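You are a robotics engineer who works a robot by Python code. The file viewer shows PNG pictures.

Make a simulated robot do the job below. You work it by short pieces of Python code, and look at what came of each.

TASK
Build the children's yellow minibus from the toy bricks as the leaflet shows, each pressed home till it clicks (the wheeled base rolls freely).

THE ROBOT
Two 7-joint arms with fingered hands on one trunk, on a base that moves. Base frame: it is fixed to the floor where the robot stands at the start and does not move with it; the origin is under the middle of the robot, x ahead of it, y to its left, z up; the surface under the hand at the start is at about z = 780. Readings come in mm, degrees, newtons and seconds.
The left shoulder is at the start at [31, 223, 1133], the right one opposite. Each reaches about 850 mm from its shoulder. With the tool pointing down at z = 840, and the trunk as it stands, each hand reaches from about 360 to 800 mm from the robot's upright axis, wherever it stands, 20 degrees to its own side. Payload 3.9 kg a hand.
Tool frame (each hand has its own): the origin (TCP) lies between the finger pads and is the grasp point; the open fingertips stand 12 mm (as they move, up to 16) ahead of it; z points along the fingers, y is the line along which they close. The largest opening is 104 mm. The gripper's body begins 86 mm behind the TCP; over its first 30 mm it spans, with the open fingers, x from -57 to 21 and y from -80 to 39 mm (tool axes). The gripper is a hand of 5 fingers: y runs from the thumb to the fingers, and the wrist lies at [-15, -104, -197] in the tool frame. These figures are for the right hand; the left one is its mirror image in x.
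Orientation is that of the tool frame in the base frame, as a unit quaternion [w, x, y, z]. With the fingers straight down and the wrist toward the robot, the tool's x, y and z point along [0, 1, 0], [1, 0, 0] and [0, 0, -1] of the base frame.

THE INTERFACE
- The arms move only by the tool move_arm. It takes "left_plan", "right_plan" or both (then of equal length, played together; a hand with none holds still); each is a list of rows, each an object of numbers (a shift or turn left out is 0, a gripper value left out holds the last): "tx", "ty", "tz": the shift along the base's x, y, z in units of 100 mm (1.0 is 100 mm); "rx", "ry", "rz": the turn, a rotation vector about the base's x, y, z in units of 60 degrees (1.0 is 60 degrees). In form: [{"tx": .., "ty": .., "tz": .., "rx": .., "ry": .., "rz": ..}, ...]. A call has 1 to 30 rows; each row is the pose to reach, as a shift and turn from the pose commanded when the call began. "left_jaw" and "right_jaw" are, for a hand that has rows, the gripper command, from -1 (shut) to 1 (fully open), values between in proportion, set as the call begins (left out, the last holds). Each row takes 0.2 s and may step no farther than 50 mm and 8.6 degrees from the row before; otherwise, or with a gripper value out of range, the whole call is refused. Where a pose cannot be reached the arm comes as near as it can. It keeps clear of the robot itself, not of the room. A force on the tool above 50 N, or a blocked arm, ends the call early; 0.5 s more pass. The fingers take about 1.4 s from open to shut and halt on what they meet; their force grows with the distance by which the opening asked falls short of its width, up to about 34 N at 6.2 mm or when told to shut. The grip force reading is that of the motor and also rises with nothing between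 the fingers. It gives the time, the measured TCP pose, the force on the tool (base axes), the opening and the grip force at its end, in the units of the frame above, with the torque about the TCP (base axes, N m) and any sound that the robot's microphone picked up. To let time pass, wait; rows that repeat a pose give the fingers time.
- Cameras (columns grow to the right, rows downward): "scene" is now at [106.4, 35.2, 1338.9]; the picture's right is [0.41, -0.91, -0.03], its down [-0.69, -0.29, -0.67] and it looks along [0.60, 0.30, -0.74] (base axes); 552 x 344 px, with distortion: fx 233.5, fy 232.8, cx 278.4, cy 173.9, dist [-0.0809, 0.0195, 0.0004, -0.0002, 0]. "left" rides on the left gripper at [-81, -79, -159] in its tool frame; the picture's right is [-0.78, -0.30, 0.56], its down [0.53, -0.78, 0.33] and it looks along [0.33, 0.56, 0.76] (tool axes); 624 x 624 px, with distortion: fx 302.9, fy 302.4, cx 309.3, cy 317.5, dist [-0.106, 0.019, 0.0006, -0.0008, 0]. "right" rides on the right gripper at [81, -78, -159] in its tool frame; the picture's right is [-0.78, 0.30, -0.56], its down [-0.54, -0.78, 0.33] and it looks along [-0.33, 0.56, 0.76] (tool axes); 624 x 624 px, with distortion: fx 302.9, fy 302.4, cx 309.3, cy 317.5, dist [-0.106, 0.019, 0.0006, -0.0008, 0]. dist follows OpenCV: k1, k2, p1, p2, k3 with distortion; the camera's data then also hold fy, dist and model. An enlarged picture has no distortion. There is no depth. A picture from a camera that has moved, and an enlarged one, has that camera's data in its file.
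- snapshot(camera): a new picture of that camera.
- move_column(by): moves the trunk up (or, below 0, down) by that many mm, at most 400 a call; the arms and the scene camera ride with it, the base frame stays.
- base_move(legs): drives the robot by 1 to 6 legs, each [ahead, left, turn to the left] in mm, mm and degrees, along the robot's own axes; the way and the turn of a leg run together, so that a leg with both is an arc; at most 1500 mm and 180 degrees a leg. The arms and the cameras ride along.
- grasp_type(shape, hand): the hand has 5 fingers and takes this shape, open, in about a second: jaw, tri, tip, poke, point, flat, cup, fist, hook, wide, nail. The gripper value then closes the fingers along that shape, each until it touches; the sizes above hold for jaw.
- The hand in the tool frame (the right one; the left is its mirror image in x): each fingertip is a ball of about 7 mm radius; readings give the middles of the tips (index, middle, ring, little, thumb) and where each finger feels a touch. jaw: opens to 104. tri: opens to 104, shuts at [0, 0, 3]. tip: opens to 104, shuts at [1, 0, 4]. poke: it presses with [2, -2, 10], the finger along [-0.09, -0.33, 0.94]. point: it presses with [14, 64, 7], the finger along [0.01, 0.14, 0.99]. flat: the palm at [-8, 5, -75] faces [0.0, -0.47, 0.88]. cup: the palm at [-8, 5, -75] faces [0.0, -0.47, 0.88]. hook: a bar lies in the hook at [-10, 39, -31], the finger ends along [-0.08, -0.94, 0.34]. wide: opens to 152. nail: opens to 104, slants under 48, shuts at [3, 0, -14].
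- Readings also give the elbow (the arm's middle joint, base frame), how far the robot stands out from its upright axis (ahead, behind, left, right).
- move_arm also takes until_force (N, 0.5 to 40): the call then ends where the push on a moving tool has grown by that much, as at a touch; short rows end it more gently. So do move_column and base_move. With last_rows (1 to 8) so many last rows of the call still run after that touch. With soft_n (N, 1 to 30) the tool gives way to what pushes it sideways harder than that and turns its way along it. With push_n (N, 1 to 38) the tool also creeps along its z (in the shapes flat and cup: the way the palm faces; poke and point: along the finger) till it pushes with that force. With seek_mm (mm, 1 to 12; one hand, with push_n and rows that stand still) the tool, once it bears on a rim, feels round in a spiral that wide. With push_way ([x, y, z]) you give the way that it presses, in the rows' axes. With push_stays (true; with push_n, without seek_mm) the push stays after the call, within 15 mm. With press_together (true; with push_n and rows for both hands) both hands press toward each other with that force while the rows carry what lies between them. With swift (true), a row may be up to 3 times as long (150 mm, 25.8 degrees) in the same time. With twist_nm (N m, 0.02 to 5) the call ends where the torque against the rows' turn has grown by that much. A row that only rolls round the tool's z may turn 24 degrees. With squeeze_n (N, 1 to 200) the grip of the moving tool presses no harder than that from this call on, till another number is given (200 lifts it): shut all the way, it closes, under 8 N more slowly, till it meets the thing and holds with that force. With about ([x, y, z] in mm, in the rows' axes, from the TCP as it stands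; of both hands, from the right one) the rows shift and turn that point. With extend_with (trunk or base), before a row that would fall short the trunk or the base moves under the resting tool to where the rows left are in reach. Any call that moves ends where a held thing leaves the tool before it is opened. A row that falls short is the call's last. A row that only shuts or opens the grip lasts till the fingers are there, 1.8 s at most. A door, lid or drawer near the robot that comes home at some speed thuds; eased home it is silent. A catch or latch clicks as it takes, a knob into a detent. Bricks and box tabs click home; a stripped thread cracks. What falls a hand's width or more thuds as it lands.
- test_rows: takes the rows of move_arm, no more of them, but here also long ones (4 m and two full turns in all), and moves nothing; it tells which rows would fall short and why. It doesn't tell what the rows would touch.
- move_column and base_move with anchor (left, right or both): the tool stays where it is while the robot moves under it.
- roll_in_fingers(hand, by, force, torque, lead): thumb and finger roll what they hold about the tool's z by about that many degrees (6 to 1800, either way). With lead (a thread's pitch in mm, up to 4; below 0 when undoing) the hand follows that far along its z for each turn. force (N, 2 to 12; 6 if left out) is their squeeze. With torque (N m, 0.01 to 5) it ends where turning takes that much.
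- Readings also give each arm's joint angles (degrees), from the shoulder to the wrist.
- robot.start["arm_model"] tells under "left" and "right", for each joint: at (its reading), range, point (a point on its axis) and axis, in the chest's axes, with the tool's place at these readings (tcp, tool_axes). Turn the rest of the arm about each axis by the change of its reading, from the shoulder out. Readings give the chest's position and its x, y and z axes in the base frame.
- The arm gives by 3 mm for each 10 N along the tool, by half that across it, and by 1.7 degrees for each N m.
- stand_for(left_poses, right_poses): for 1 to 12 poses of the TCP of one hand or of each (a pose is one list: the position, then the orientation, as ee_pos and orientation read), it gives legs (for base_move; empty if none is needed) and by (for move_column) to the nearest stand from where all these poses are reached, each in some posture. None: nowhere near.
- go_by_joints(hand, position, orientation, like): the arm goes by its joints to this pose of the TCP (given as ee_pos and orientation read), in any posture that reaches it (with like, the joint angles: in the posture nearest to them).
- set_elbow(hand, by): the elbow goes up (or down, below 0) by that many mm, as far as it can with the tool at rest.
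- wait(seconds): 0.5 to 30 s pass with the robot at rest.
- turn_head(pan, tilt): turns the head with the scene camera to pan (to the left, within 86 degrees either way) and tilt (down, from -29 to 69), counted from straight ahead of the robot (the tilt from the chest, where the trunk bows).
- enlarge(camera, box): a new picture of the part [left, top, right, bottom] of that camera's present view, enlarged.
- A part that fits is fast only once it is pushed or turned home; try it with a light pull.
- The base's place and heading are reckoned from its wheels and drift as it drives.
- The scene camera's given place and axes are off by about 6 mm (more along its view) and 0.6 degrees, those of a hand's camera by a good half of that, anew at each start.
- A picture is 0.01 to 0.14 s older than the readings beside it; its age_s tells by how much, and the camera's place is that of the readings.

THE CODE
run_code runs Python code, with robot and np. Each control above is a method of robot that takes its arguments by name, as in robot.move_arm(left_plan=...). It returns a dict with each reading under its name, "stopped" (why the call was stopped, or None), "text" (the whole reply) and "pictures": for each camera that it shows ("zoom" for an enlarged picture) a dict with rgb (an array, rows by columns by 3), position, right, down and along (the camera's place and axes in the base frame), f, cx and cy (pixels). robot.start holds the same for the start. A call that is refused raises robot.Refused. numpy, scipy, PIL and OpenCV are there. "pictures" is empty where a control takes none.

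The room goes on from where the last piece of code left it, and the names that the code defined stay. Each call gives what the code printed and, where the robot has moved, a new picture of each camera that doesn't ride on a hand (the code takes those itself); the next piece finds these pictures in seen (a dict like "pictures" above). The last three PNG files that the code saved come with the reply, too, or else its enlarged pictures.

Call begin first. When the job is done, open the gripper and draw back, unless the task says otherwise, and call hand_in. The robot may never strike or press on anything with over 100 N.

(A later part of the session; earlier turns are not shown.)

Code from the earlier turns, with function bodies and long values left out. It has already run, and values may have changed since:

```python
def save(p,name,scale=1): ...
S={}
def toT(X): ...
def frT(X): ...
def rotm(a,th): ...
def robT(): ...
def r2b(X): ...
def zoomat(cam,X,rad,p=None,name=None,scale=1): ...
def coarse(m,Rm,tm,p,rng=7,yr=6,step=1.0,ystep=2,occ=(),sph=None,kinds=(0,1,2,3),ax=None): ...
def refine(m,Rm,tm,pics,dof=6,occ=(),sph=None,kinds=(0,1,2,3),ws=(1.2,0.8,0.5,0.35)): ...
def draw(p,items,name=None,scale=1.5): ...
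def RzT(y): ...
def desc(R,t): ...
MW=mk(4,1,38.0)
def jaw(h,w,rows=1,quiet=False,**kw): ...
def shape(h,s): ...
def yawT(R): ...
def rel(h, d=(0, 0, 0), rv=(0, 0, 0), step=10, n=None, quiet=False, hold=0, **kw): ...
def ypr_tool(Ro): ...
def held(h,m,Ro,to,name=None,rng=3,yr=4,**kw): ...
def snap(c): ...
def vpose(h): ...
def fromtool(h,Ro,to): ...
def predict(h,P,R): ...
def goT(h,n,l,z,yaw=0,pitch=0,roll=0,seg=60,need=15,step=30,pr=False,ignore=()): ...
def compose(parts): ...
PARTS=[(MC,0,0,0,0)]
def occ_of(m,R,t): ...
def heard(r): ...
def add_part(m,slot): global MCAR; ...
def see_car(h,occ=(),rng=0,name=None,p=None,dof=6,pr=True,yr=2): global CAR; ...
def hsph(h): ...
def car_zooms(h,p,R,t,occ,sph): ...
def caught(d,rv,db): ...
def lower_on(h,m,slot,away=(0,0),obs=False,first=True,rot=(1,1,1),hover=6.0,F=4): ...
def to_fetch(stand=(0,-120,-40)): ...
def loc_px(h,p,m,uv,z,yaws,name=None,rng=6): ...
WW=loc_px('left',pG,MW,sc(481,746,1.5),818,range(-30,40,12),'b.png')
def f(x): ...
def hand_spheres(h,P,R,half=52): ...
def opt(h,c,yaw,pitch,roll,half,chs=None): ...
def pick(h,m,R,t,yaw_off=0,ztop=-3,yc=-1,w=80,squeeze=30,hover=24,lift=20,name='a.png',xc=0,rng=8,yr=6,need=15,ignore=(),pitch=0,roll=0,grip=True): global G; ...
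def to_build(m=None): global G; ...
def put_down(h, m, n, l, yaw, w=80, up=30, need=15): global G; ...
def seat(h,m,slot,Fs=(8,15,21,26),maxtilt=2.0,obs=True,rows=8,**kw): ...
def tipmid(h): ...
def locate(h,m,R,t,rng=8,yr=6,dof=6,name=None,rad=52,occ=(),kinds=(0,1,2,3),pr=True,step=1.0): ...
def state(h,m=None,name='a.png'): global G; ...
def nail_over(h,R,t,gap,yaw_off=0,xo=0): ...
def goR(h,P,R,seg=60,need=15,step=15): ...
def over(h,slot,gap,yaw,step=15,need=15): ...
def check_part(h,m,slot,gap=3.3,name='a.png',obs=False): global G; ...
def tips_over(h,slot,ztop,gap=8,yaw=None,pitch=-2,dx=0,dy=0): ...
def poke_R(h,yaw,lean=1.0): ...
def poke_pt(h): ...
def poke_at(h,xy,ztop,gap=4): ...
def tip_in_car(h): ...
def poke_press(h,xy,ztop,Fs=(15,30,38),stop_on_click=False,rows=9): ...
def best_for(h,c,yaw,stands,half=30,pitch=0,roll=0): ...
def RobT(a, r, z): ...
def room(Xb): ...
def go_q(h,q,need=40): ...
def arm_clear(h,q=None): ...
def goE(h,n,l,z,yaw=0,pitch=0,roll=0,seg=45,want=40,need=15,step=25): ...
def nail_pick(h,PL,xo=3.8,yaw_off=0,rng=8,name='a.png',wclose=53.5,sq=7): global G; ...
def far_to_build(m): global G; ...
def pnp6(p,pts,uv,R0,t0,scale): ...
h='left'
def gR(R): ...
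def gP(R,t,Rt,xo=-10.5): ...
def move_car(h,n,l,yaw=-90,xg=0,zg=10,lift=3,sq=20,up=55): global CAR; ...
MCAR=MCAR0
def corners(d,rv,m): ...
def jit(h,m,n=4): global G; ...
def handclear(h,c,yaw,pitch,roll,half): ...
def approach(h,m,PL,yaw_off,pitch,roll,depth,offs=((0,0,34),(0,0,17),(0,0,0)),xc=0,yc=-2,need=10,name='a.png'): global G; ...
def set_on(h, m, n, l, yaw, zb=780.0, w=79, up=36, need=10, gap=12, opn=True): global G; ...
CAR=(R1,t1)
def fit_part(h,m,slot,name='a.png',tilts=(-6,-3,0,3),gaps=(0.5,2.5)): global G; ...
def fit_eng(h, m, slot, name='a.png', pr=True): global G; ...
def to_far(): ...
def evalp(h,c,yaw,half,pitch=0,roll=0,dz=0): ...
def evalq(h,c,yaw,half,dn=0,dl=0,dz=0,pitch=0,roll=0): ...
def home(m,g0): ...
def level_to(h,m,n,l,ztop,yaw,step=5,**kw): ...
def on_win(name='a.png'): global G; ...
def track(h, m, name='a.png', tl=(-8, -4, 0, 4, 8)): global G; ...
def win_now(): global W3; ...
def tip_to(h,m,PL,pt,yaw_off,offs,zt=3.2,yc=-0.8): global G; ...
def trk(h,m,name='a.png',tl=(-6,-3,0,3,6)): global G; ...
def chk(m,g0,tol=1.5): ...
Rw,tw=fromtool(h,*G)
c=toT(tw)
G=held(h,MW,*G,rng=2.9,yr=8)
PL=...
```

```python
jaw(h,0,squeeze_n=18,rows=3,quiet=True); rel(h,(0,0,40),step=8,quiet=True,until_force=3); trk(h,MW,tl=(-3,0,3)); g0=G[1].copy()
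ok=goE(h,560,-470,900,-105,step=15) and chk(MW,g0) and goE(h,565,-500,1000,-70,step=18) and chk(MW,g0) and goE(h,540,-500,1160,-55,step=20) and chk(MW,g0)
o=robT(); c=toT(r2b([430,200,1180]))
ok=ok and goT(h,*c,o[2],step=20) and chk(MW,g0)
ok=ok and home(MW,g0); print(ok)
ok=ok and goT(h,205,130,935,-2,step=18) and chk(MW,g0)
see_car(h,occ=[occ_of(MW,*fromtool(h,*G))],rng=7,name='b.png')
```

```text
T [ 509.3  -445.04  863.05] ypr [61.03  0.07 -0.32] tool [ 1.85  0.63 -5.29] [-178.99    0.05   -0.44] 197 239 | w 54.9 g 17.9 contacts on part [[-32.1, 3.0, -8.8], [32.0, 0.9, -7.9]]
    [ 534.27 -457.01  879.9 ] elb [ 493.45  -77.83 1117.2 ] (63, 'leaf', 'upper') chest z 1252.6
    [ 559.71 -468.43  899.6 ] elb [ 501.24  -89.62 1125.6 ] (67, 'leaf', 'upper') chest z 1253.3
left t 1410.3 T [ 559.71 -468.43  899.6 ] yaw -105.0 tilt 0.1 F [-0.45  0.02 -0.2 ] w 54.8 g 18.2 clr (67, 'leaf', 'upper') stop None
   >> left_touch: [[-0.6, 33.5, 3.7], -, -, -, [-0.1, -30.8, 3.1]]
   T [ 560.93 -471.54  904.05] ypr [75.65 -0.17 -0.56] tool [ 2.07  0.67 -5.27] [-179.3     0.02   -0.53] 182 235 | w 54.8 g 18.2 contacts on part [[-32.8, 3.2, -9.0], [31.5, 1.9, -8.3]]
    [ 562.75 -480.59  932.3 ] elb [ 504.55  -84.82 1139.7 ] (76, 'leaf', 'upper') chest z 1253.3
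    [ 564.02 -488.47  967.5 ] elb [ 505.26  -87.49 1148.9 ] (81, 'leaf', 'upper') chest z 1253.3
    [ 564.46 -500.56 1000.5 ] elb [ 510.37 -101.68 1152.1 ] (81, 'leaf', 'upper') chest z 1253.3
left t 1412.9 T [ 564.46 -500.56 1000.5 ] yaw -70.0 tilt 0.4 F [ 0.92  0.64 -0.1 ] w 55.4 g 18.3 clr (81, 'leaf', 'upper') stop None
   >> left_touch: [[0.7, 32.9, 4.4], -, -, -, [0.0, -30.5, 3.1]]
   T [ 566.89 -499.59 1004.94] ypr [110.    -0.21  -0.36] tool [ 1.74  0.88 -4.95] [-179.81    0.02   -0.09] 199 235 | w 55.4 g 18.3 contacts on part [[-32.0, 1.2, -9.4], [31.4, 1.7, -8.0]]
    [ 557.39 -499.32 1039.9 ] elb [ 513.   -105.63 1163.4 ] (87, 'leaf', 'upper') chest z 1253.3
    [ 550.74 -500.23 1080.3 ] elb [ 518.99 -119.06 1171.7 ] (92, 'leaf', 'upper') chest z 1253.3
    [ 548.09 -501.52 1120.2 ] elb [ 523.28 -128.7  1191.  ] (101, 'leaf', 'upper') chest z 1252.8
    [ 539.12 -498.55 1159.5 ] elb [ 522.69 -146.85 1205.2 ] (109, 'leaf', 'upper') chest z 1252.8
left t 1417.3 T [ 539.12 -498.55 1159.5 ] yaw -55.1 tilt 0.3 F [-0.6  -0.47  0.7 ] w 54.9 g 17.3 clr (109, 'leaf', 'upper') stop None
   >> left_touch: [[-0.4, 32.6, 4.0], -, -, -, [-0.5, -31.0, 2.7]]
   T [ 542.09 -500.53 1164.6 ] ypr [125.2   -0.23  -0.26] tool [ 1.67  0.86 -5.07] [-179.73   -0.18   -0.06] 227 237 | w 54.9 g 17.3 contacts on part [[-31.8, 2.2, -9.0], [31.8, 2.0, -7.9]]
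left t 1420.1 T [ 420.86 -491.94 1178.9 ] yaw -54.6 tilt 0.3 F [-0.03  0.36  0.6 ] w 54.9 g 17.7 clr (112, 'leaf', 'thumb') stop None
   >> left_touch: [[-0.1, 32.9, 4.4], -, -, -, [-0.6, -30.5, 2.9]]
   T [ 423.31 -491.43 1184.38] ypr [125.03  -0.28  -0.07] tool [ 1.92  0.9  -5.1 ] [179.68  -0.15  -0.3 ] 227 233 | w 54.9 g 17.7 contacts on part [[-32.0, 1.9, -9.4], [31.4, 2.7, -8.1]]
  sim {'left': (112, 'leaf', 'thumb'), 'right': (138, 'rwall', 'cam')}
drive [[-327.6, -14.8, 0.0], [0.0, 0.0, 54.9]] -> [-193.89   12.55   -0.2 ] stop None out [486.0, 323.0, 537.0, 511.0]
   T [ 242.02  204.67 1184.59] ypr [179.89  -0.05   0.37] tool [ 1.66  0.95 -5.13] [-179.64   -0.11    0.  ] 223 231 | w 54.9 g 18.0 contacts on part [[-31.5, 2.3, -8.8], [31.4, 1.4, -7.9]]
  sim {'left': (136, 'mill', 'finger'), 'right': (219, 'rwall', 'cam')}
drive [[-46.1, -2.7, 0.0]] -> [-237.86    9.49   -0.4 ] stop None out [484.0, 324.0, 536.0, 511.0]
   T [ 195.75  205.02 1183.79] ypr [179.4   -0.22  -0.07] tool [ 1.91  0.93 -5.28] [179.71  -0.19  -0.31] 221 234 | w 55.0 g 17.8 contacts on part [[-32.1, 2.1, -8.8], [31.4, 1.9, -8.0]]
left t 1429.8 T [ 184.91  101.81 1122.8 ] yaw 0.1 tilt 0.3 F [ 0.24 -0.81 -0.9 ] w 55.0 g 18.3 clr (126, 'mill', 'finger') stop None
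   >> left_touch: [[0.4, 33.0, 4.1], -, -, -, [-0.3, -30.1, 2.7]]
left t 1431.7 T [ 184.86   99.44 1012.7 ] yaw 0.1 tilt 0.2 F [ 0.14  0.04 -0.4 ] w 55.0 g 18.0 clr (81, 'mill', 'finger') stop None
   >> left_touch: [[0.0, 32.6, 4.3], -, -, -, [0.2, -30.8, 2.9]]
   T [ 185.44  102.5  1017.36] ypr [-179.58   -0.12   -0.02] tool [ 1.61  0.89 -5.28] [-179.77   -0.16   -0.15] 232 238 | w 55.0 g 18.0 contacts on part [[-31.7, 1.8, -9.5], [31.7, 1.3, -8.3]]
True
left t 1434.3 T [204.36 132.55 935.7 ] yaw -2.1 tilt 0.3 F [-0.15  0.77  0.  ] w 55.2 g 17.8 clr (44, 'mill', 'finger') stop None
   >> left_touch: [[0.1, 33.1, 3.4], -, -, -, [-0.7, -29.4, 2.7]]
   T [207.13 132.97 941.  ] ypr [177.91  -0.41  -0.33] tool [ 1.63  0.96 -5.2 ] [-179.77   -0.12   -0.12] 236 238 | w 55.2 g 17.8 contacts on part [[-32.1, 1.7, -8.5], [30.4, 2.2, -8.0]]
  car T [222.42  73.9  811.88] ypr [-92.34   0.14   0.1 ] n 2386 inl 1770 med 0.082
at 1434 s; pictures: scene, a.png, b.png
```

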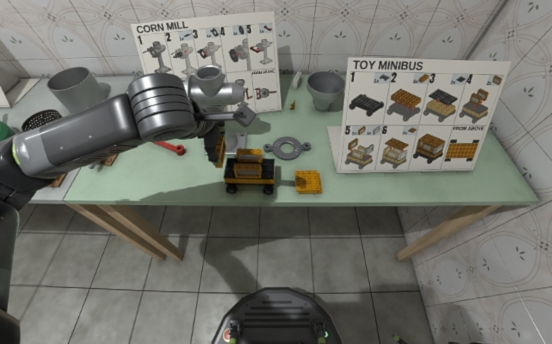

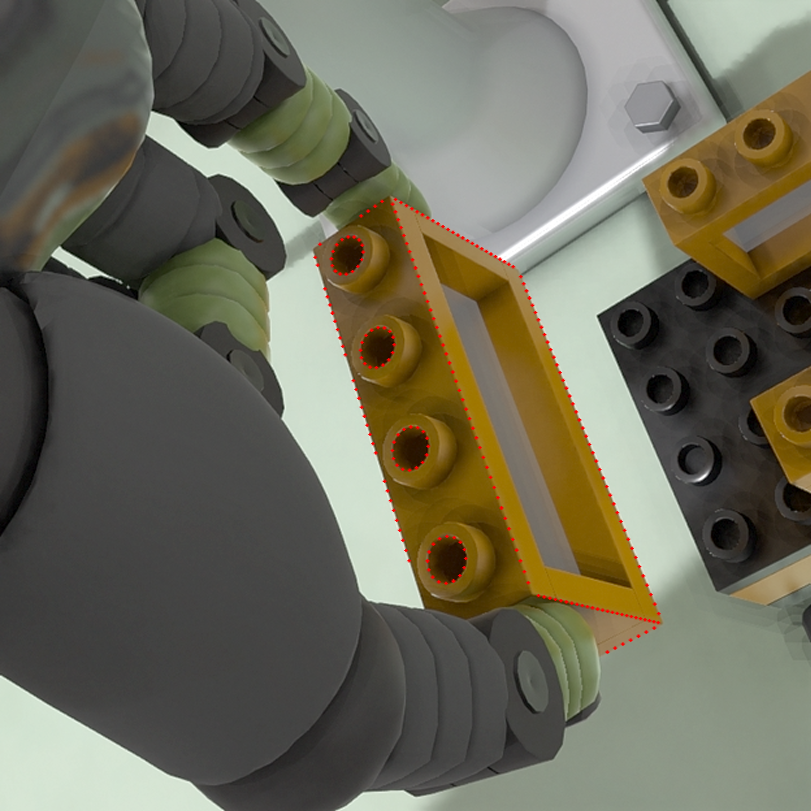

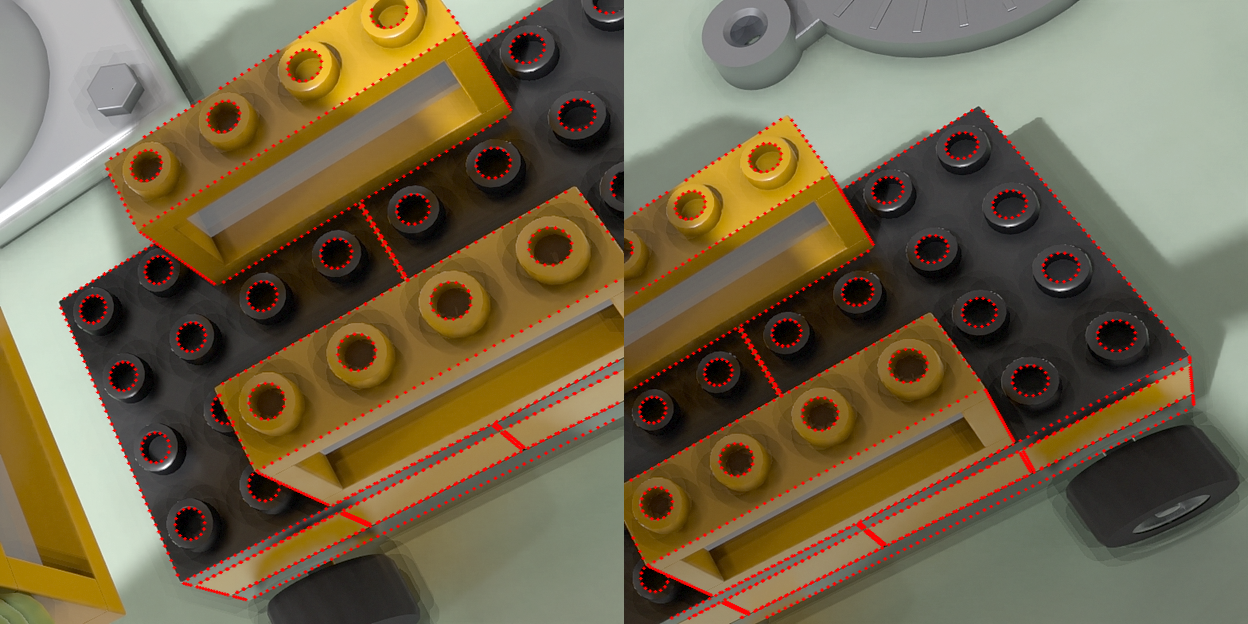

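```python
jaw(h,0,squeeze_n=26,rows=3,quiet=True); trk(h,MW,tl=(-2,0,2))
slot=np.array([-56,0,64.0,90])
ok=over(h,slot,18,-2,step=10)
if ok: print(lower_on(h,MW,slot,F=3))
```

```text
T [205.93 134.23 940.45] ypr [178.29  -0.34  -0.88] tool [ 2.3   1.15 -5.29] [-179.51   -0.01   -0.67] 232 237 | w 52.3 g 25.5 contacts on part [[-32.1, 1.9, -9.8], [30.9, 2.5, -8.1]]
left t 1436.6 T [223.1  127.42 887.7 ] yaw -2.9 tilt 0.7 F [ 0.25 -0.37 -0.6 ] w 51.9 g 26.4 clr (37, 'mill', 'finger') stop None
   >> left_touch: [[1.4, 33.1, 4.0], -, -, -, [0.2, -30.8, 2.8]]
  err bottom xy [1.04 0.55] gap 17.89 rot [-0.32 -0.29  0.76] | [[[232, 237], [1861, 2249]]] | car T [221.7   74.58 812.07] ypr [-92.31   0.19   0.15] | G [ 2.35  0.93 -5.51]
  err bottom xy [-0.78  0.38] gap 11.10 rot [ 0.22  0.11 -0.9 ] | [[[217, 233], [1804, 2238]]] | car T [222.51  74.3  811.73] ypr [-92.33   0.13   0.13] | G [ 2.68  0.96 -5.6 ]
  err bottom xy [-1.7   0.64] gap 6.21 rot [-0.22  0.79 -1.51] | [[[202, 218], [1790, 2217]]] | car T [221.21  74.95 812.34] ypr [-92.28   0.17   0.1 ] | G [ 3.33  1.09 -5.67]
  err bottom xy [ 1.4  -0.48] gap 6.75 rot [ 0.18 -0.34  1.  ] | [[[203, 220], [1764, 2233]]] | car T [221.88  74.15 811.18] ypr [-92.34   0.16   0.13] | G [ 2.79  0.97 -5.58]
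  err bottom xy [ 0.29 -0.36] gap 7.03 rot [ 0.18 -0.29 -0.19] | [[[206, 221], [1788, 2222]]] | car T [221.28  74.82 810.94] ypr [-92.25   0.2    0.1 ] | G [ 2.79  0.98 -5.61]
left t 1443.4 T [223.32 127.41 873.8 ] yaw -2.7 tilt 1.1 F [-0.02 -0.67  0.3 ] w 51.9 g 26.5 clr (38, 'mill', 'hand') stop stopped in row 7 (left hand): the force on the tool changed by as much as was asked; the commanded pose now lies on the row's line, as far along as the tool got
   >> left_touch: [[0.8, 33.0, 4.0], -, -, -, [1.4, -30.2, 2.3]]
  err bottom xy [ 0.08 -0.02] gap 3.26 rot [ 0.09  0.35 -0.01] | [[[204, 220], [1787, 2244]]] | car T [223.14  74.51 810.48] ypr [-92.31   0.14   0.13] | G [ 2.63  0.94 -5.75]
True
at 1443 s; pictures: scene, a.png
```

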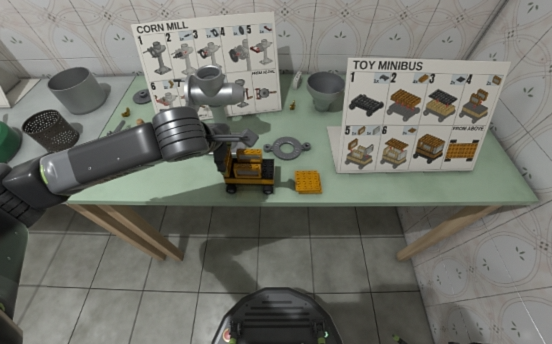

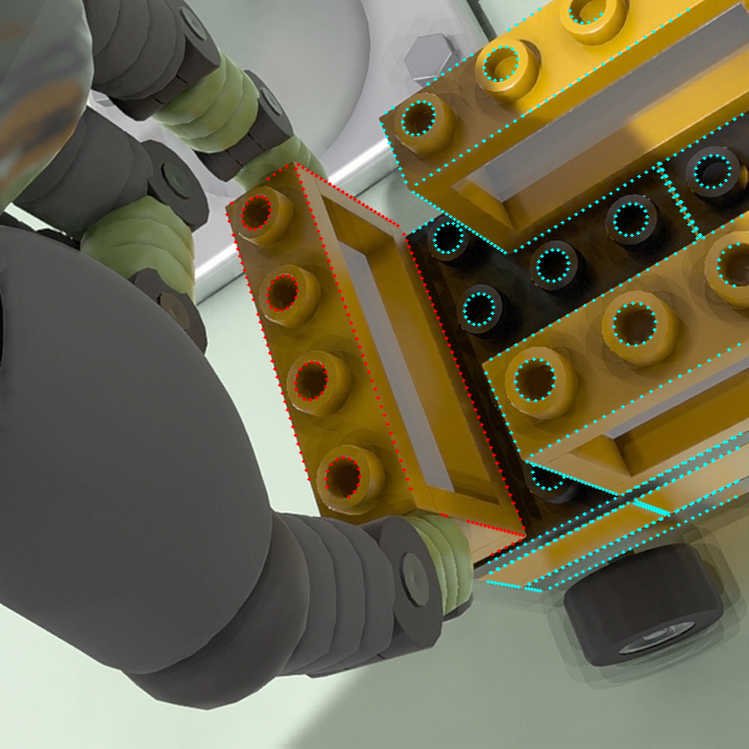

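```python
def step_press(h,m,slot,n=8,dz=1.2,Fmax=15,maxpitch=1.5):
    for k in range(n):
        r=rel(h,(0,0,-dz),n=2,quiet=True,hold=2); F=toT(r[h+'_mean force']); print('F',F,heard(r),r['stopped'])
        x,d,th=fit_eng(h,m,slot)
        tilt=np.degrees(np.arccos(CAR[0][2,2]))
        if heard(r): return True
        if r['stopped'] or tilt>maxpitch or F[2]>Fmax or max(abs(x[1]),abs(x[2]))>3: print('pause',tilt); return False
    return False
ok=step_press(h,MW,slot,n=7); print(ok)
```

```text
F [1.05 0.12 2.03] [] None
  engaged: gap 3.09 tilt x 0.06 y 0.12 top off [ 0.08 -0.04] inl 201/223 | car T [221.81  75.46 811.  ] ypr [-92.15   0.14   0.11] | G [ 2.73  1.22 -5.73]
F [0.46 0.22 4.46] [] None
  engaged: gap 3.00 tilt x -0.02 y 0.15 top off [0.1  0.01] inl 192/211 | car T [221.73  75.19 810.94] ypr [-92.17   0.15   0.1 ] | G [ 2.97  1.17 -5.87]
F [ 0.28 -0.09  6.27] [] None
  engaged: gap 2.84 tilt x -0.08 y 1.11 top off [0.74 0.06] inl 195/225 | car T [222.31  74.43 811.32] ypr [-92.39   0.19   0.1 ] | G [ 2.88  1.17 -5.94]
F [-0.61 -0.47  8.43] [] None
  engaged: gap 2.76 tilt x -0.05 y 1.66 top off [1.1  0.03] inl 194/216 | car T [222.22  74.68 811.25] ypr [-92.56   0.19   0.1 ] | G [ 2.83  1.06 -6.15]
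F [0.36 0.52 9.52] [] None
  engaged: gap 2.59 tilt x 0.15 y 2.66 top off [ 1.77 -0.1 ] inl 193/211 | car T [221.3   75.49 810.8 ] ypr [-92.69   0.19   0.17] | G [ 2.73  1.21 -6.33]
F [-1.49  0.1  10.15] [] None
  engaged: gap 2.54 tilt x 0.13 y 3.52 top off [ 2.34 -0.09] inl 189/207 | car T [221.17  75.93 810.79] ypr [-92.88   0.19   0.16] | G [ 2.67  1.04 -6.43]
pause 0.24572047279201395
False
at 1449 s; pictures: scene, a.png
```

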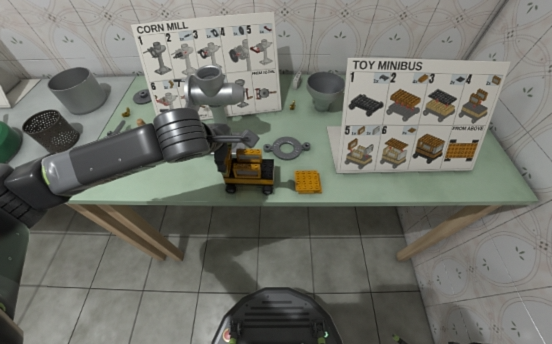

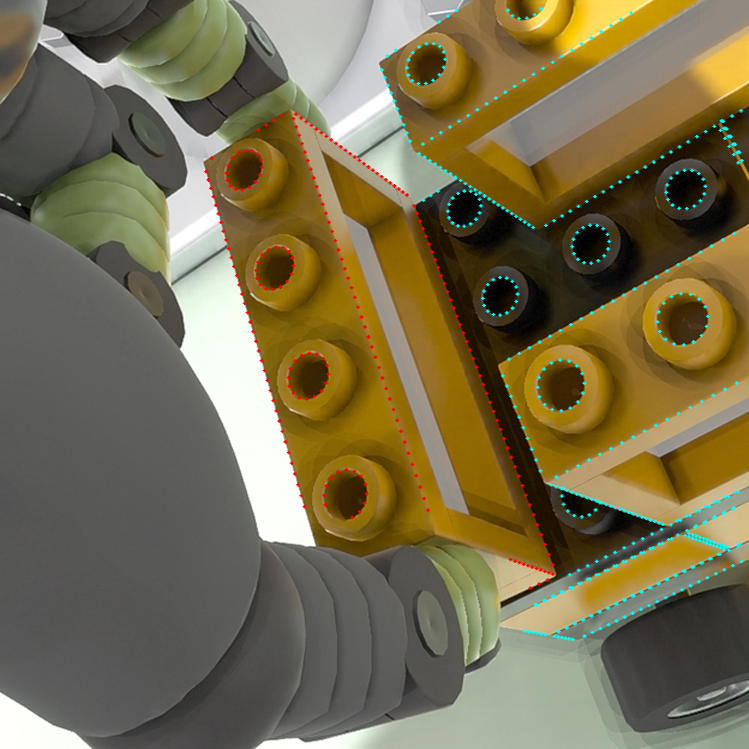

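```python
r=rel(h,(0,0,3.2),n=2,quiet=True,hold=2); print(toT(r['left_mean force'])); x,d,th=fit_eng(h,MW,slot)
Pn,Rn=vpose(h); ax=toT(CAR[0][:,1]); dR=rotm(frT(ax),np.radians(-12)); print(predict(h,Pn,dR@Rn)[0][:2])
def twist(h,ang,**kw):
    Pn,Rn=vpose(h); piv=Pn+Rn@[0,0,3.5]; ax=CAR[0][:,1]; dR=rotm(ax,np.radians(ang))
    return rel(h,toT(piv+dR@(Pn-piv)-Pn),toT(ax*ang),n=4,quiet=True,hold=2,**kw)
for k in range(2):
    r=twist(h,-5); print(toT(r['left_mean force']),r['stopped'],heard(r)); x,d,th=fit_eng(h,MW,slot); print(ypr_tool(G[0]))
    if x[2]<0.5: break
```

```text
[ 1.24 -0.06  5.39]
  engaged: gap 2.51 tilt x 0.14 y 3.52 top off [ 2.33 -0.1 ] inl 192/211 | car T [221.14  76.14 810.73] ypr [-92.98   0.18   0.17] | G [ 2.73  1.29 -6.05]
[(31, 'mill', 'hand'), (225, 'corn', 'finger')]
[-0.82 -0.16  6.37] None []
  engaged: gap 2.32 tilt x 0.18 y -0.63 top off [-0.42 -0.12] inl 191/224 | car T [220.78  74.49 810.65] ypr [-93.09   0.07   0.15] | G [ 2.47  1.15 -6.03]
[-0.38  0.18  5.51]
at 1451 s; pictures: scene, a.png
```

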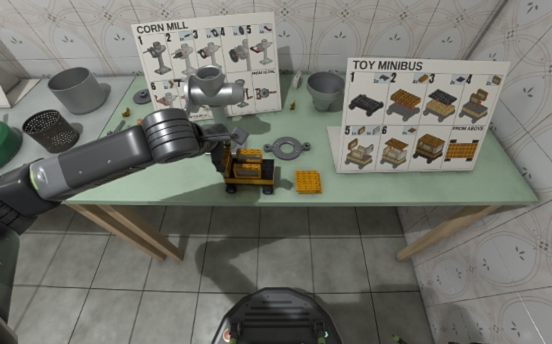

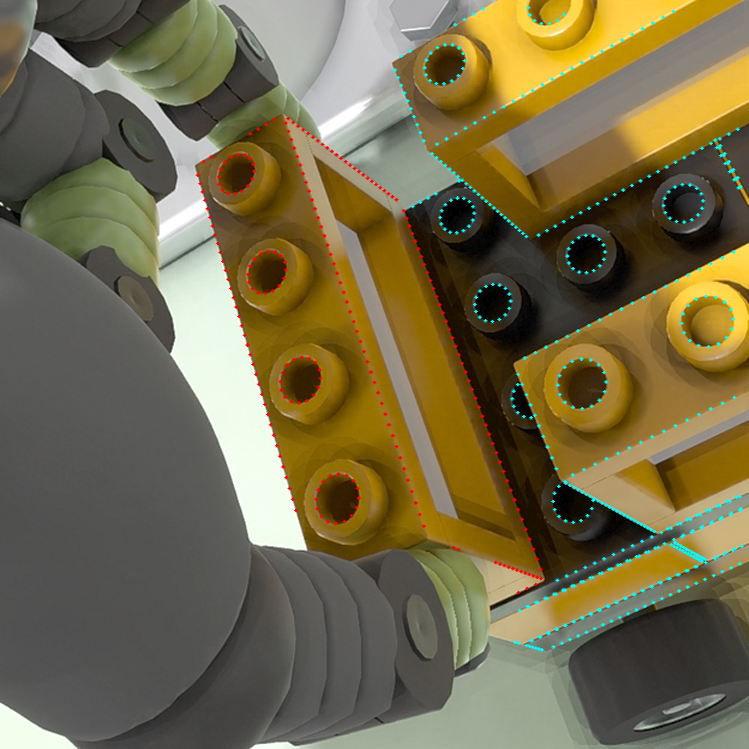

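```python
def step_press(h,m,slot,x,n=8,dz=1.0,Fmax=16,maxpitch=1.5):
    for k in range(n):
        Pn,Rn=vpose(h); piv=Pn+Rn@[0,0,3.5]; ax=CAR[0][:,1]; ang=float(np.clip(-x[2],-2.5,2.5)); dR=rotm(ax,np.radians(ang))
        r=rel(h,toT(piv+dR@(Pn-piv)-Pn)+[0,0,-dz],toT(ax*ang),n=2,quiet=True,hold=2); F=toT(r[h+'_mean force']); print('F',F,heard(r),r['stopped'],'twist',round(ang,1))
        x,d,th=fit_eng(h,m,slot)
        tilt=np.degrees(np.arccos(CAR[0][2,2]))
        if heard(r): return True,x
        if r['stopped'] or tilt>maxpitch or F[2]>Fmax or max(abs(x[1]),abs(x[2]))>3.5: print('pause',tilt); return False,x
    return False,x
ok,x=step_press(h,MW,slot,np.array([0,0,0.3]),n=8); print(ok)
```

```text
F [-0.89 -0.02  8.08] [] None twist -0.3
  engaged: gap 2.15 tilt x 0.14 y -2.80 top off [-1.86 -0.1 ] inl 188/224 | car T [220.71  72.91 810.59] ypr [-93.1    0.06   0.15] | G [ 2.91  1.16 -6.15]
F [-1.36 -0.25  8.26] [] None twist 2.5
  engaged: gap 2.03 tilt x -0.02 y -3.22 top off [-2.13  0.01] inl 188/217 | car T [220.66  74.03 811.26] ypr [-93.06   0.05   0.08] | G [ 3.32  1.19 -6.14]
F [-0.5  -0.21  9.57] [] None twist 2.5
  engaged: gap 1.55 tilt x 0.36 y 3.10 top off [ 2.05 -0.24] inl 195/219 | car T [221.6   76.24 811.19] ypr [-92.84   0.19   0.07] | G [ 2.26  1.05 -6.55]
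F [0.46 0.05 9.49] [] None twist -2.5
  engaged: gap 1.21 tilt x 0.16 y -0.03 top off [-0.02 -0.11] inl 197/230 | car T [221.87  72.8  812.15] ypr [-92.59   0.07   0.15] | G [ 2.26  1.12 -6.48]
F [-1.08  0.16  8.12] ['heard: click'] None twist 0.0
  CAR FIT DOUBTFUL
  engaged: gap -1.13 tilt x -0.05 y -2.62 top off [-1.74  0.03] inl 77/115 | car T [221.87  72.8  812.15] ypr [-92.59   0.07   0.15] | G [ 2.39  1.51 -6.91]
True
at 1457 s; pictures: scene, a.png
```

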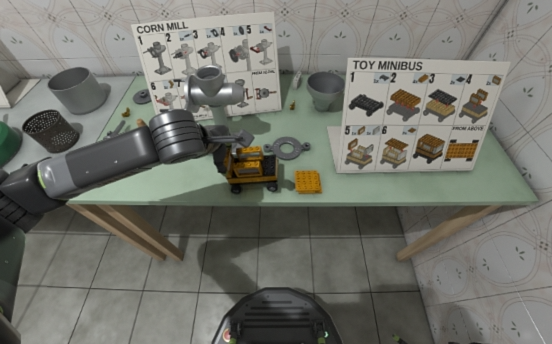

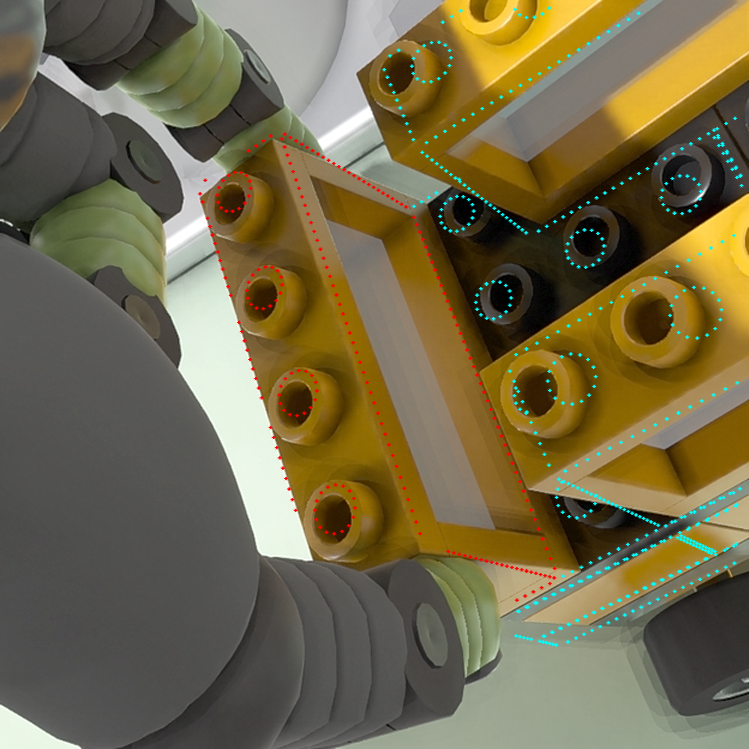

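```python
add_part(MW,slot)
def car_tilted(h,pitches=(-12,-9,-6,-3,0),name='a.png',side=-1):
    p=snap(h); sph=hsph(h); R,t=CAR; R=RzT(yawT(R)); t=np.r_[t[:2],811.3]; zz=zoomat(h,t+R@[side*20,0,35],75,p); res=[]
    for a in pitches:
        R0=R@rotm([0,1,0],np.radians(a)); piv=t+R@[side*48,0,-17]; t0=piv+R0@[-side*48,0,17]+R@[-69*np.sin(np.radians(a)),0,0]
        R1,t1,s=coarse(MCAR,R0,t0,zz,rng=5,yr=2,sph=sph,step=1.2); R1,t1,i=refine(MCAR,R1,t1,[zz],sph=sph,ws=(1.6,1.0,0.6,0.35)); res.append((i['inl'],R1,t1,i['n']))
    n,R1,t1,nn=max(res,key=lambda x:x[0]); print('  car',desc(R1,t1),n,nn); draw(zz,[(MCAR,R1,t1,(),sph)],name,1.3); return R1,t1
R1,t1=car_tilted(h)
for k in range(4):
    r=rel(h,(0,0,1.0),n=2,quiet=True,hold=2); print(toT(r['left_mean force']),heard(r))
    if toT(r['left_mean force'])[2]<2.5: break
R1,t1=car_tilted(h)
```

```text
car T [221.47  66.05 819.7 ] ypr [-92.13  -9.29   0.06] 1023 1387
[ 0.15 -0.45  6.92] []
[-0.43 -0.55  6.61] []
[-0.64 -0.32  6.8 ] []
[-0.91  0.03  4.  ] []
  car T [221.81  75.52 811.21] ypr [-92.48   0.15   0.16] 1075 1474
at 1461 s; pictures: scene, a.png
```

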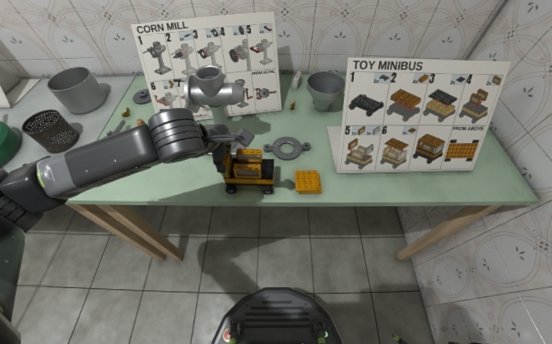

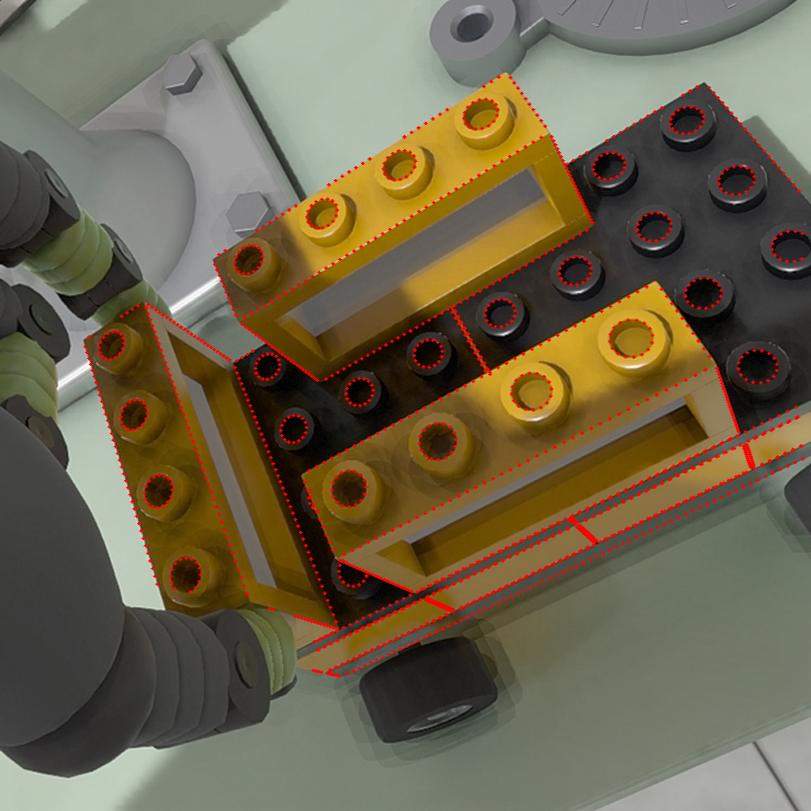

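```python
CAR=(R1,t1)
rel(h,(0,0,1.0),quiet=True,hold=2); r=jaw(h,77,quiet=True); print(heard(r)); rel(h,(-3,0,38),step=8,quiet=True,until_force=2.5)
ok=goT(h,200,110,935,0,step=12)
Mk=MCAR; MCAR=compose(PARTS[:-1]); x,d,th=fit_eng(h,MW,slot); MCAR=Mk
see_car(h,rng=3,name='b.png')
print(desc(*WW))
```

```text
[]
left t 1466.7 T [199.35 109.86 935.  ] yaw 0.3 tilt 0.4 F [-0.34  0.42 -0.5 ] w 76.5 g 0.1 clr (55, 'mill', 'finger') stop None
  engaged: gap 0.31 tilt x -0.06 y 0.25 top off [0.16 0.04] inl 280/292 | car T [221.19  73.85 810.53] ypr [-92.82   0.03  -0.01] | G [20.23 23.6  59.77]
  car T [221.22  73.89 810.46] ypr [-92.84   0.08  -0.02] n 2477 inl 1831 med 0.086
T [664.43 -78.83 818.03] ypr [-18.65  -0.1    0.33]
at 1467 s; pictures: scene, a.png, b.png
```

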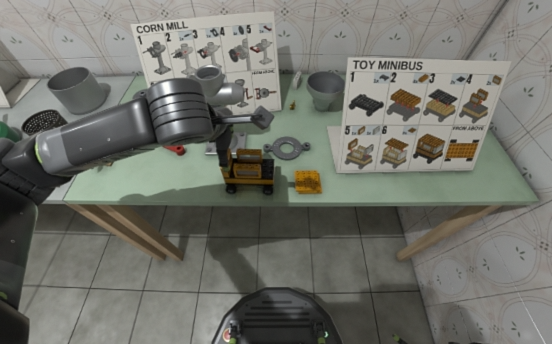

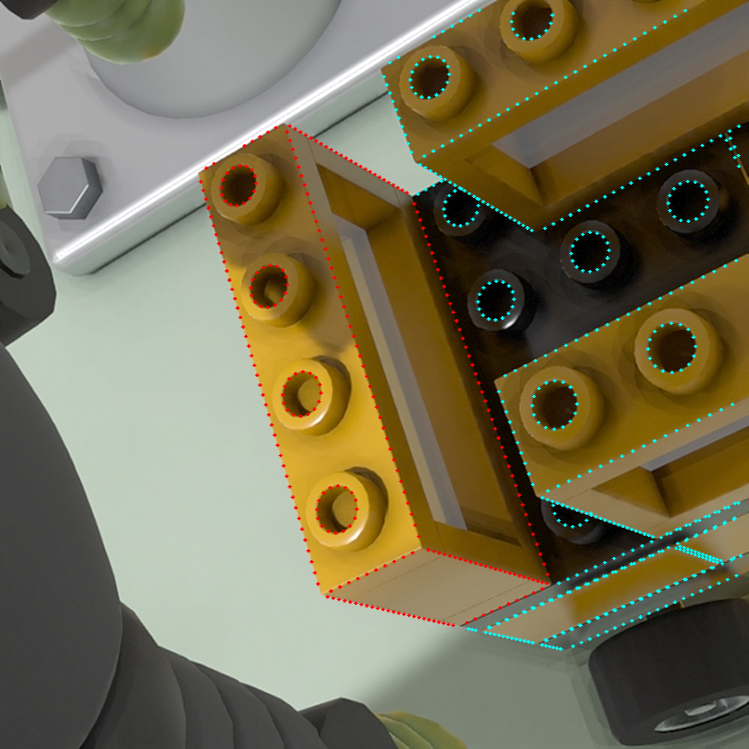

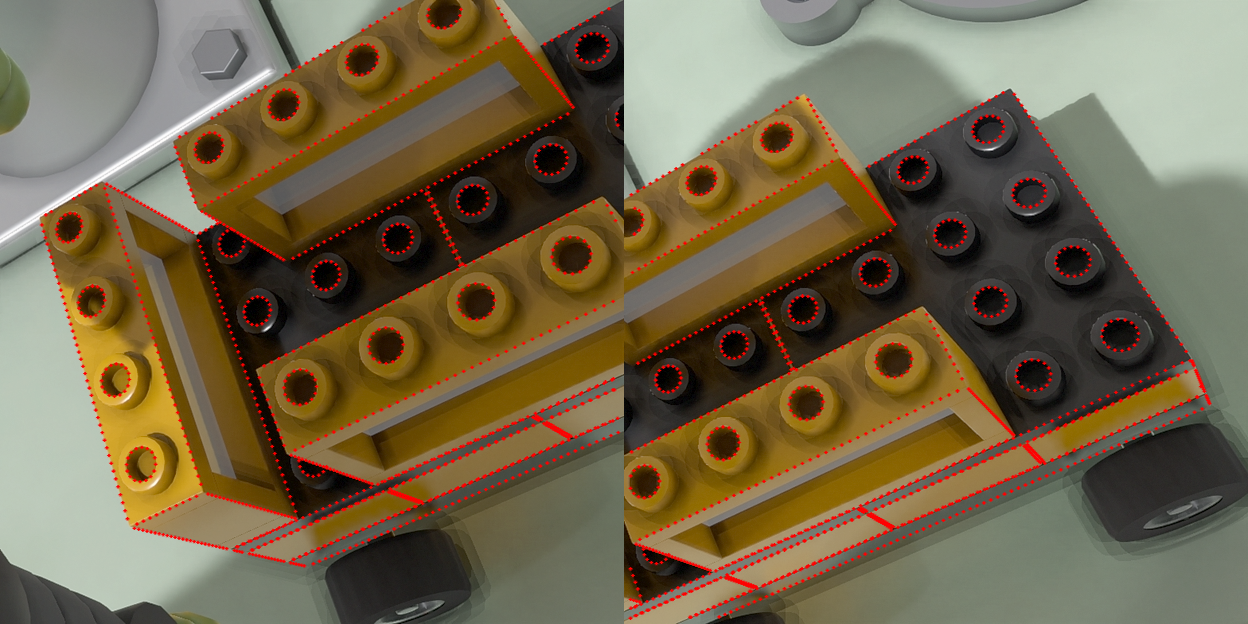

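```python
for yaw,half in ((-18.6,38),(-108.6,17)):
    for pitch in (-10,0,10,20):
        print(yaw,pitch,[(roll,)+handclear(h,[664,-79,810],yaw,pitch,roll,half)[0] for roll in (-20,-10,0,10,20,30)])
for pitch,roll in ((0,10),(0,20),(10,20)):
    print(pitch,roll); best_for(h,[664,-79,813],-18.6,[(10,-255,-55,0.15),(10,-200,-50,0.15),(10,-120,-40,0.15),(10,-120,-40,0.6),(10,-200,-40,0.6),(10,-170,-25,0.5)],half=38,pitch=pitch,roll=roll)
```

```text
-18.6 -10 [(-20, -52, 'corn', 25), (-10, -29, 'corn', 25), (0, 4, 'corn', 25), (10, 9, 'wall', 17), (20, 9, 'wall', 17), (30, 10, 'wall', 17)]
-18.6 0 [(-20, -44, 'corn', 0), (-10, -21, 'corn', 0), (0, 8, 'corn', 1), (10, 12, 'wall', 17), (20, 13, 'wall', 17), (30, 11, 'funnel', 6)]
-18.6 10 [(-20, -35, 'corn', 1), (-10, -24, 'corn', 1), (0, -1, 'corn', 1), (10, 17, 'wall', 17), (20, 19, 'wall', 17), (30, -3, 'funnel', 6)]
-18.6 20 [(-20, -43, 'corn', 1), (-10, -26, 'corn', 1), (0, -6, 'corn', 1), (10, 14, 'corn', 1), (20, 1, 'funnel', 6), (30, -21, 'funnel', 6)]
-108.6 -10 [(-20, -87, 'wall', 25), (-10, -53, 'wall', 25), (0, -17, 'wall', 25), (10, -42, 'corn', 25), (20, -45, 'corn', 25), (30, -25, 'corn', 25)]
-108.6 0 [(-20, -93, 'wall', 25), (-10, -61, 'wall', 25), (0, -28, 'wall', 25), (10, -32, 'corn', 25), (20, -55, 'corn', 25), (30, -52, 'corn', 25)]
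-108.6 10 [(-20, -96, 'wall', 25), (-10, -68, 'wall', 25), (0, -38, 'wall', 25), (10, -31, 'corn', 6), (20, -29, 'corn', 6), (30, -43, 'corn', 25)]
-108.6 20 [(-20, -96, 'wall', 25), (-10, -72, 'wall', 25), (0, -47, 'wall', 25), (10, -22, 'wall', 25), (20, -12, 'corn', 6), (30, -11, 'corn', 6)]
0 10
  -18.6 (10, -255, -55, 0.15) [(105, 12, 'wall-fing'), (90, 12, 'wall-fing'), (75, 12, 'wall-fing'), (60, 12, 'wall-fing'), (40, 12, 'wall-fing')] (array([ 100.,  106., -144.,  100.,   19.,  -34.,   80.]), 437)
  -18.6 (10, -200, -50, 0.15) [(105, -26, 'mill-elbo'), (90, 12, 'wall-fing'), (75, 12, 'wall-fing'), (60, 12, 'wall-fing'), (40, 12, 'wall-fing')] (array([-29.,  76.,  -4.,  99.,  24., -46.,  68.]), 439)
  -18.6 (10, -120, -40, 0.15) [(105, -20, 'mill-elbo'), (90, 12, 'wall-fing'), (75, 12, 'wall-fing'), (60, 12, 'wall-fing'), (40, 12, 'wall-fing')] (array([ 60.,  64., -93.,  90.,  29., -51.,  76.]), 472)
  -18.6 (10, -120, -40, 0.6) [(105, -33, 'mill-elbo'), (90, 12, 'wall-fing'), (75, 12, 'wall-fing'), (60, 12, 'wall-fing'), (40, 12, 'wall-fing')] (array([  75.,   70., -101.,  100.,   35.,  -56.,   73.]), 437)
  -18.6 (10, -200, -40, 0.6) [(105, -61, 'mill-elbo'), (90, -6, 'mill-elbo'), (75, 12, 'wall-fing'), (60, 12, 'wall-fing'), (40, 12, 'wall-fing')] (array([ 49.,  82., -75., 103.,  34., -50.,  65.]), 426)
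  -18.6 (10, -170, -25, 0.5) [(105, -46, 'mill-elbo'), (90, 2, 'mill-elbo'), (75, 12, 'wall-fing'), (60, 12, 'wall-fing'), (40, 12, 'wall-fing')] (array([  79.,   53., -106.,   88.,   39.,  -49.,   65.]), 482)
0 20
  -18.6 (10, -255, -55, 0.15) [(105, 13, 'wall-fing'), (90, 13, 'wall-fing'), (75, 13, 'wall-fing'), (60, 13, 'wall-fing'), (40, 13, 'wall-fing')] (array([  95.,   99., -144.,  102.,   14.,  -46.,   86.]), 427)
  -18.6 (10, -200, -50, 0.15) [(105, -29, 'mill-elbo'), (90, 13, 'wall-fing'), (75, 13, 'wall-fing'), (60, 13, 'wall-fing'), (40, 13, 'wall-fing')] (array([-11.,  77., -23., 100.,  19., -57.,  70.]), 435)
  -18.6 (10, -120, -40, 0.15) [(105, -21, 'mill-elbo'), (90, 13, 'wall-fing'), (75, 13, 'wall-fing'), (60, 13, 'wall-fing'), (40, 13, 'wall-fing')] (array([ 63.,  60., -98.,  90.,  27., -62.,  75.]), 475)
  -18.6 (10, -120, -40, 0.6) [(105, -33, 'mill-uppe'), (90, 13, 'mill-uppe'), (75, 13, 'wall-fing'), (60, 13, 'wall-fing'), (40, 13, 'wall-fing')] (array([  77.,   65., -104.,   99.,   32.,  -66.,   72.]), 438)
  -18.6 (10, -200, -40, 0.6) [(105, -64, 'mill-elbo'), (90, -8, 'mill-elbo'), (75, 13, 'wall-fing'), (60, 13, 'wall-fing'), (40, 13, 'wall-fing')] (array([ 61.,  78., -88., 104.,  29., -61.,  67.]), 421)
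  -18.6 (10, -170, -25, 0.5) [(105, -49, 'mill-elbo'), (90, 0, 'mill-elbo'), (75, 13, 'wall-fing'), (60, 13, 'wall-fing'), (40, 13, 'wall-fing')] (array([  79.,   49., -107.,   88.,   34.,  -59.,   66.]), 482)
10 20
  -18.6 (10, -255, -55, 0.15) [(105, 18, 'wall-fing'), (90, 18, 'wall-fing'), (75, 18, 'wall-fing'), (60, 18, 'wall-fing'), (40, 18, 'wall-fing')] (array([  87.,   98., -144.,  104.,   -8.,  -48.,  107.]), 419)
  -18.6 (10, -200, -50, 0.15) [(105, -39, 'mill-elbo'), (90, 5, 'mill-fore'), (75, 18, 'wall-fing'), (60, 18, 'wall-fing'), (40, 18, 'wall-fing')] (array([-24.,  73., -13., 103.,   1., -55.,  78.]), 423)
  -18.6 (10, -120, -40, 0.15) [(105, -35, 'mill-elbo'), (90, 17, 'mill-elbo'), (75, 18, 'wall-fing'), (60, 18, 'wall-fing'), (40, 18, 'wall-fing')] (array([ 56.,  62., -95.,  94.,  10., -62.,  84.]), 459)
  -18.6 (10, -120, -40, 0.6) [(105, -43, 'mill-uppe'), (90, 1, 'mill-elbo'), (75, 18, 'wall-fing'), (60, 18, 'wall-fing'), (40, 18, 'wall-fing')] (array([  70.,   68., -100.,  104.,   16.,  -66.,   80.]), 418)
  -18.6 (10, -200, -40, 0.6) [(105, -75, 'mill-elbo'), (90, -21, 'mill-elbo'), (75, 18, 'wall-fing'), (60, 18, 'wall-fing'), (40, 18, 'wall-fing')] (array([ 39.,  80., -70., 108.,  12., -58.,  75.]), 404)
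  -18.6 (10, -170, -25, 0.5) [(105, -62, 'mill-elbo'), (90, -12, 'mill-elbo'), (75, 18, 'wall-fing'), (60, 18, 'wall-fing'), (40, 18, 'wall-fing')] (array([  75.,   53., -106.,   93.,   17.,  -57.,   76.]), 462)
at 1467 s; pictures: none, as the robot has not moved
```

```python
ok=to_far(); assert ok
ok=goE(h,520,-330,1170,-35,0,8,want=60) and goE(h,610,-130,1150,-18.6,5,15,want=60); print(ok,S['left_joint angles'])
p=snap(h); save(p,'b.png',1.5)
Rr,tr,i,z=locate(h,MW,*WW,rng=8,dof=3,name='a.png')
```

```text
left t 1467.4 T [176.52 119.4  944.5 ] yaw 0.3 tilt 0.1 F [-0.85  0.12 -0.1 ] w 76.5 g 0.0 clr (74, 'mill', 'finger') stop None
left t 1470.1 T [ 190.4   211.79 1070.  ] yaw 0.1 tilt 0.2 F [ 0.52 -0.51 -0.7 ] w 76.5 g 0.1 clr (79, 'mill', 'finger') stop None
left t 1472.0 T [ 191.26  211.08 1181.7 ] yaw 0.1 tilt 0.2 F [ 0.71 -0.16  0.4 ] w 76.5 g 0.0 clr (158, 'mill', 'finger') stop None
  sim {'left': (136, 'mill', 'finger'), 'right': (210, 'rwall', 'cam')}
drive [[67.8, -9.1, 0.0]] -> [-169.81    1.77   -0.5 ] stop None out [484.0, 322.0, 529.0, 511.0]
  sim {'left': (100, 'leaf', 'upper'), 'right': (138, 'rwall', 'cam')}
drive [[0.0, 0.0, -54.5], [313.5, 0.0, 0.0]] -> [   3.24 -257.72  -55.4 ] stop None out [488.0, 319.0, 529.0, 511.0]
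left t 1479.3 T [ 417.05 -487.24 1179.5 ] yaw -54.7 tilt 0.2 F [ 0.22 -0.23 -0.2 ] w 76.5 g 0.0 clr (104, 'leaf', 'upper') stop None
    [ 437.84 -455.52 1177.5 ] elb [ 517.4 -150.9 1222.9] (119, 'leaf', 'upper') chest z 1253.4
    [ 459.51 -425.09 1176.6 ] elb [ 519.79 -110.72 1233.7 ] (131, 'leaf', 'upper') chest z 1253.6
    [ 477.29 -393.67 1173.7 ] elb [ 518.23  -84.21 1237.4 ] (138, 'leaf', 'upper') chest z 1253.6
    [ 502.56 -361.67 1173.  ] elb [ 507.63  -41.93 1243.1 ] (149, 'leaf', 'upper') chest z 1254.3
    [ 519.01 -331.   1170.  ] elb [ 495.02  -13.93 1251.2 ] (158, 'leaf', 'upper') chest z 1254.3
left t 1483.9 T [ 519.01 -331.   1170.  ] yaw -35.0 tilt 8.1 F [-0.54 -0.16  0.9 ] w 76.5 g 0.1 clr (133, 'leaf', 'thumb') stop None
    [ 537.95 -289.73 1165.4 ] elb [ 472.7    31.92 1262.6 ] (177, 'leaf', 'upper') chest z 1254.3
    [ 553.82 -248.26 1161.5 ] elb [ 445.03   74.66 1277.4 ] (189, 'leaf', 'upper') chest z 1253.6
    [ 572.85 -210.79 1157.4 ] elb [ 414.75  102.86 1291.  ] (195, 'leaf', 'upper') chest z 1253.6
    [ 591.42 -171.25 1155.3 ] elb [ 380.69  126.87 1298.6 ] (200, 'leaf', 'upper') chest z 1253.6
    [ 610.2  -130.91 1149.4 ] elb [ 351.22  145.29 1305.5 ] (204, 'leaf', 'upper') chest z 1253.2
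left t 1488.9 T [ 610.2  -130.91 1149.4 ] yaw -19.9 tilt 15.8 F [ 0.8  -0.21  0.5 ] w 76.5 g 0.1 clr (69, 'wall', 'finger') stop None
True [73.8, 120.4, -62.4, 130.3, 64.1, -76.7, 46.7]
  loc T [660.69 -75.39 818.03] ypr [-18.62  -0.1    0.33] s 2.29 n 284 inl 242 med 0.067
at 1489 s; pictures: scene, b.png, a.png
```

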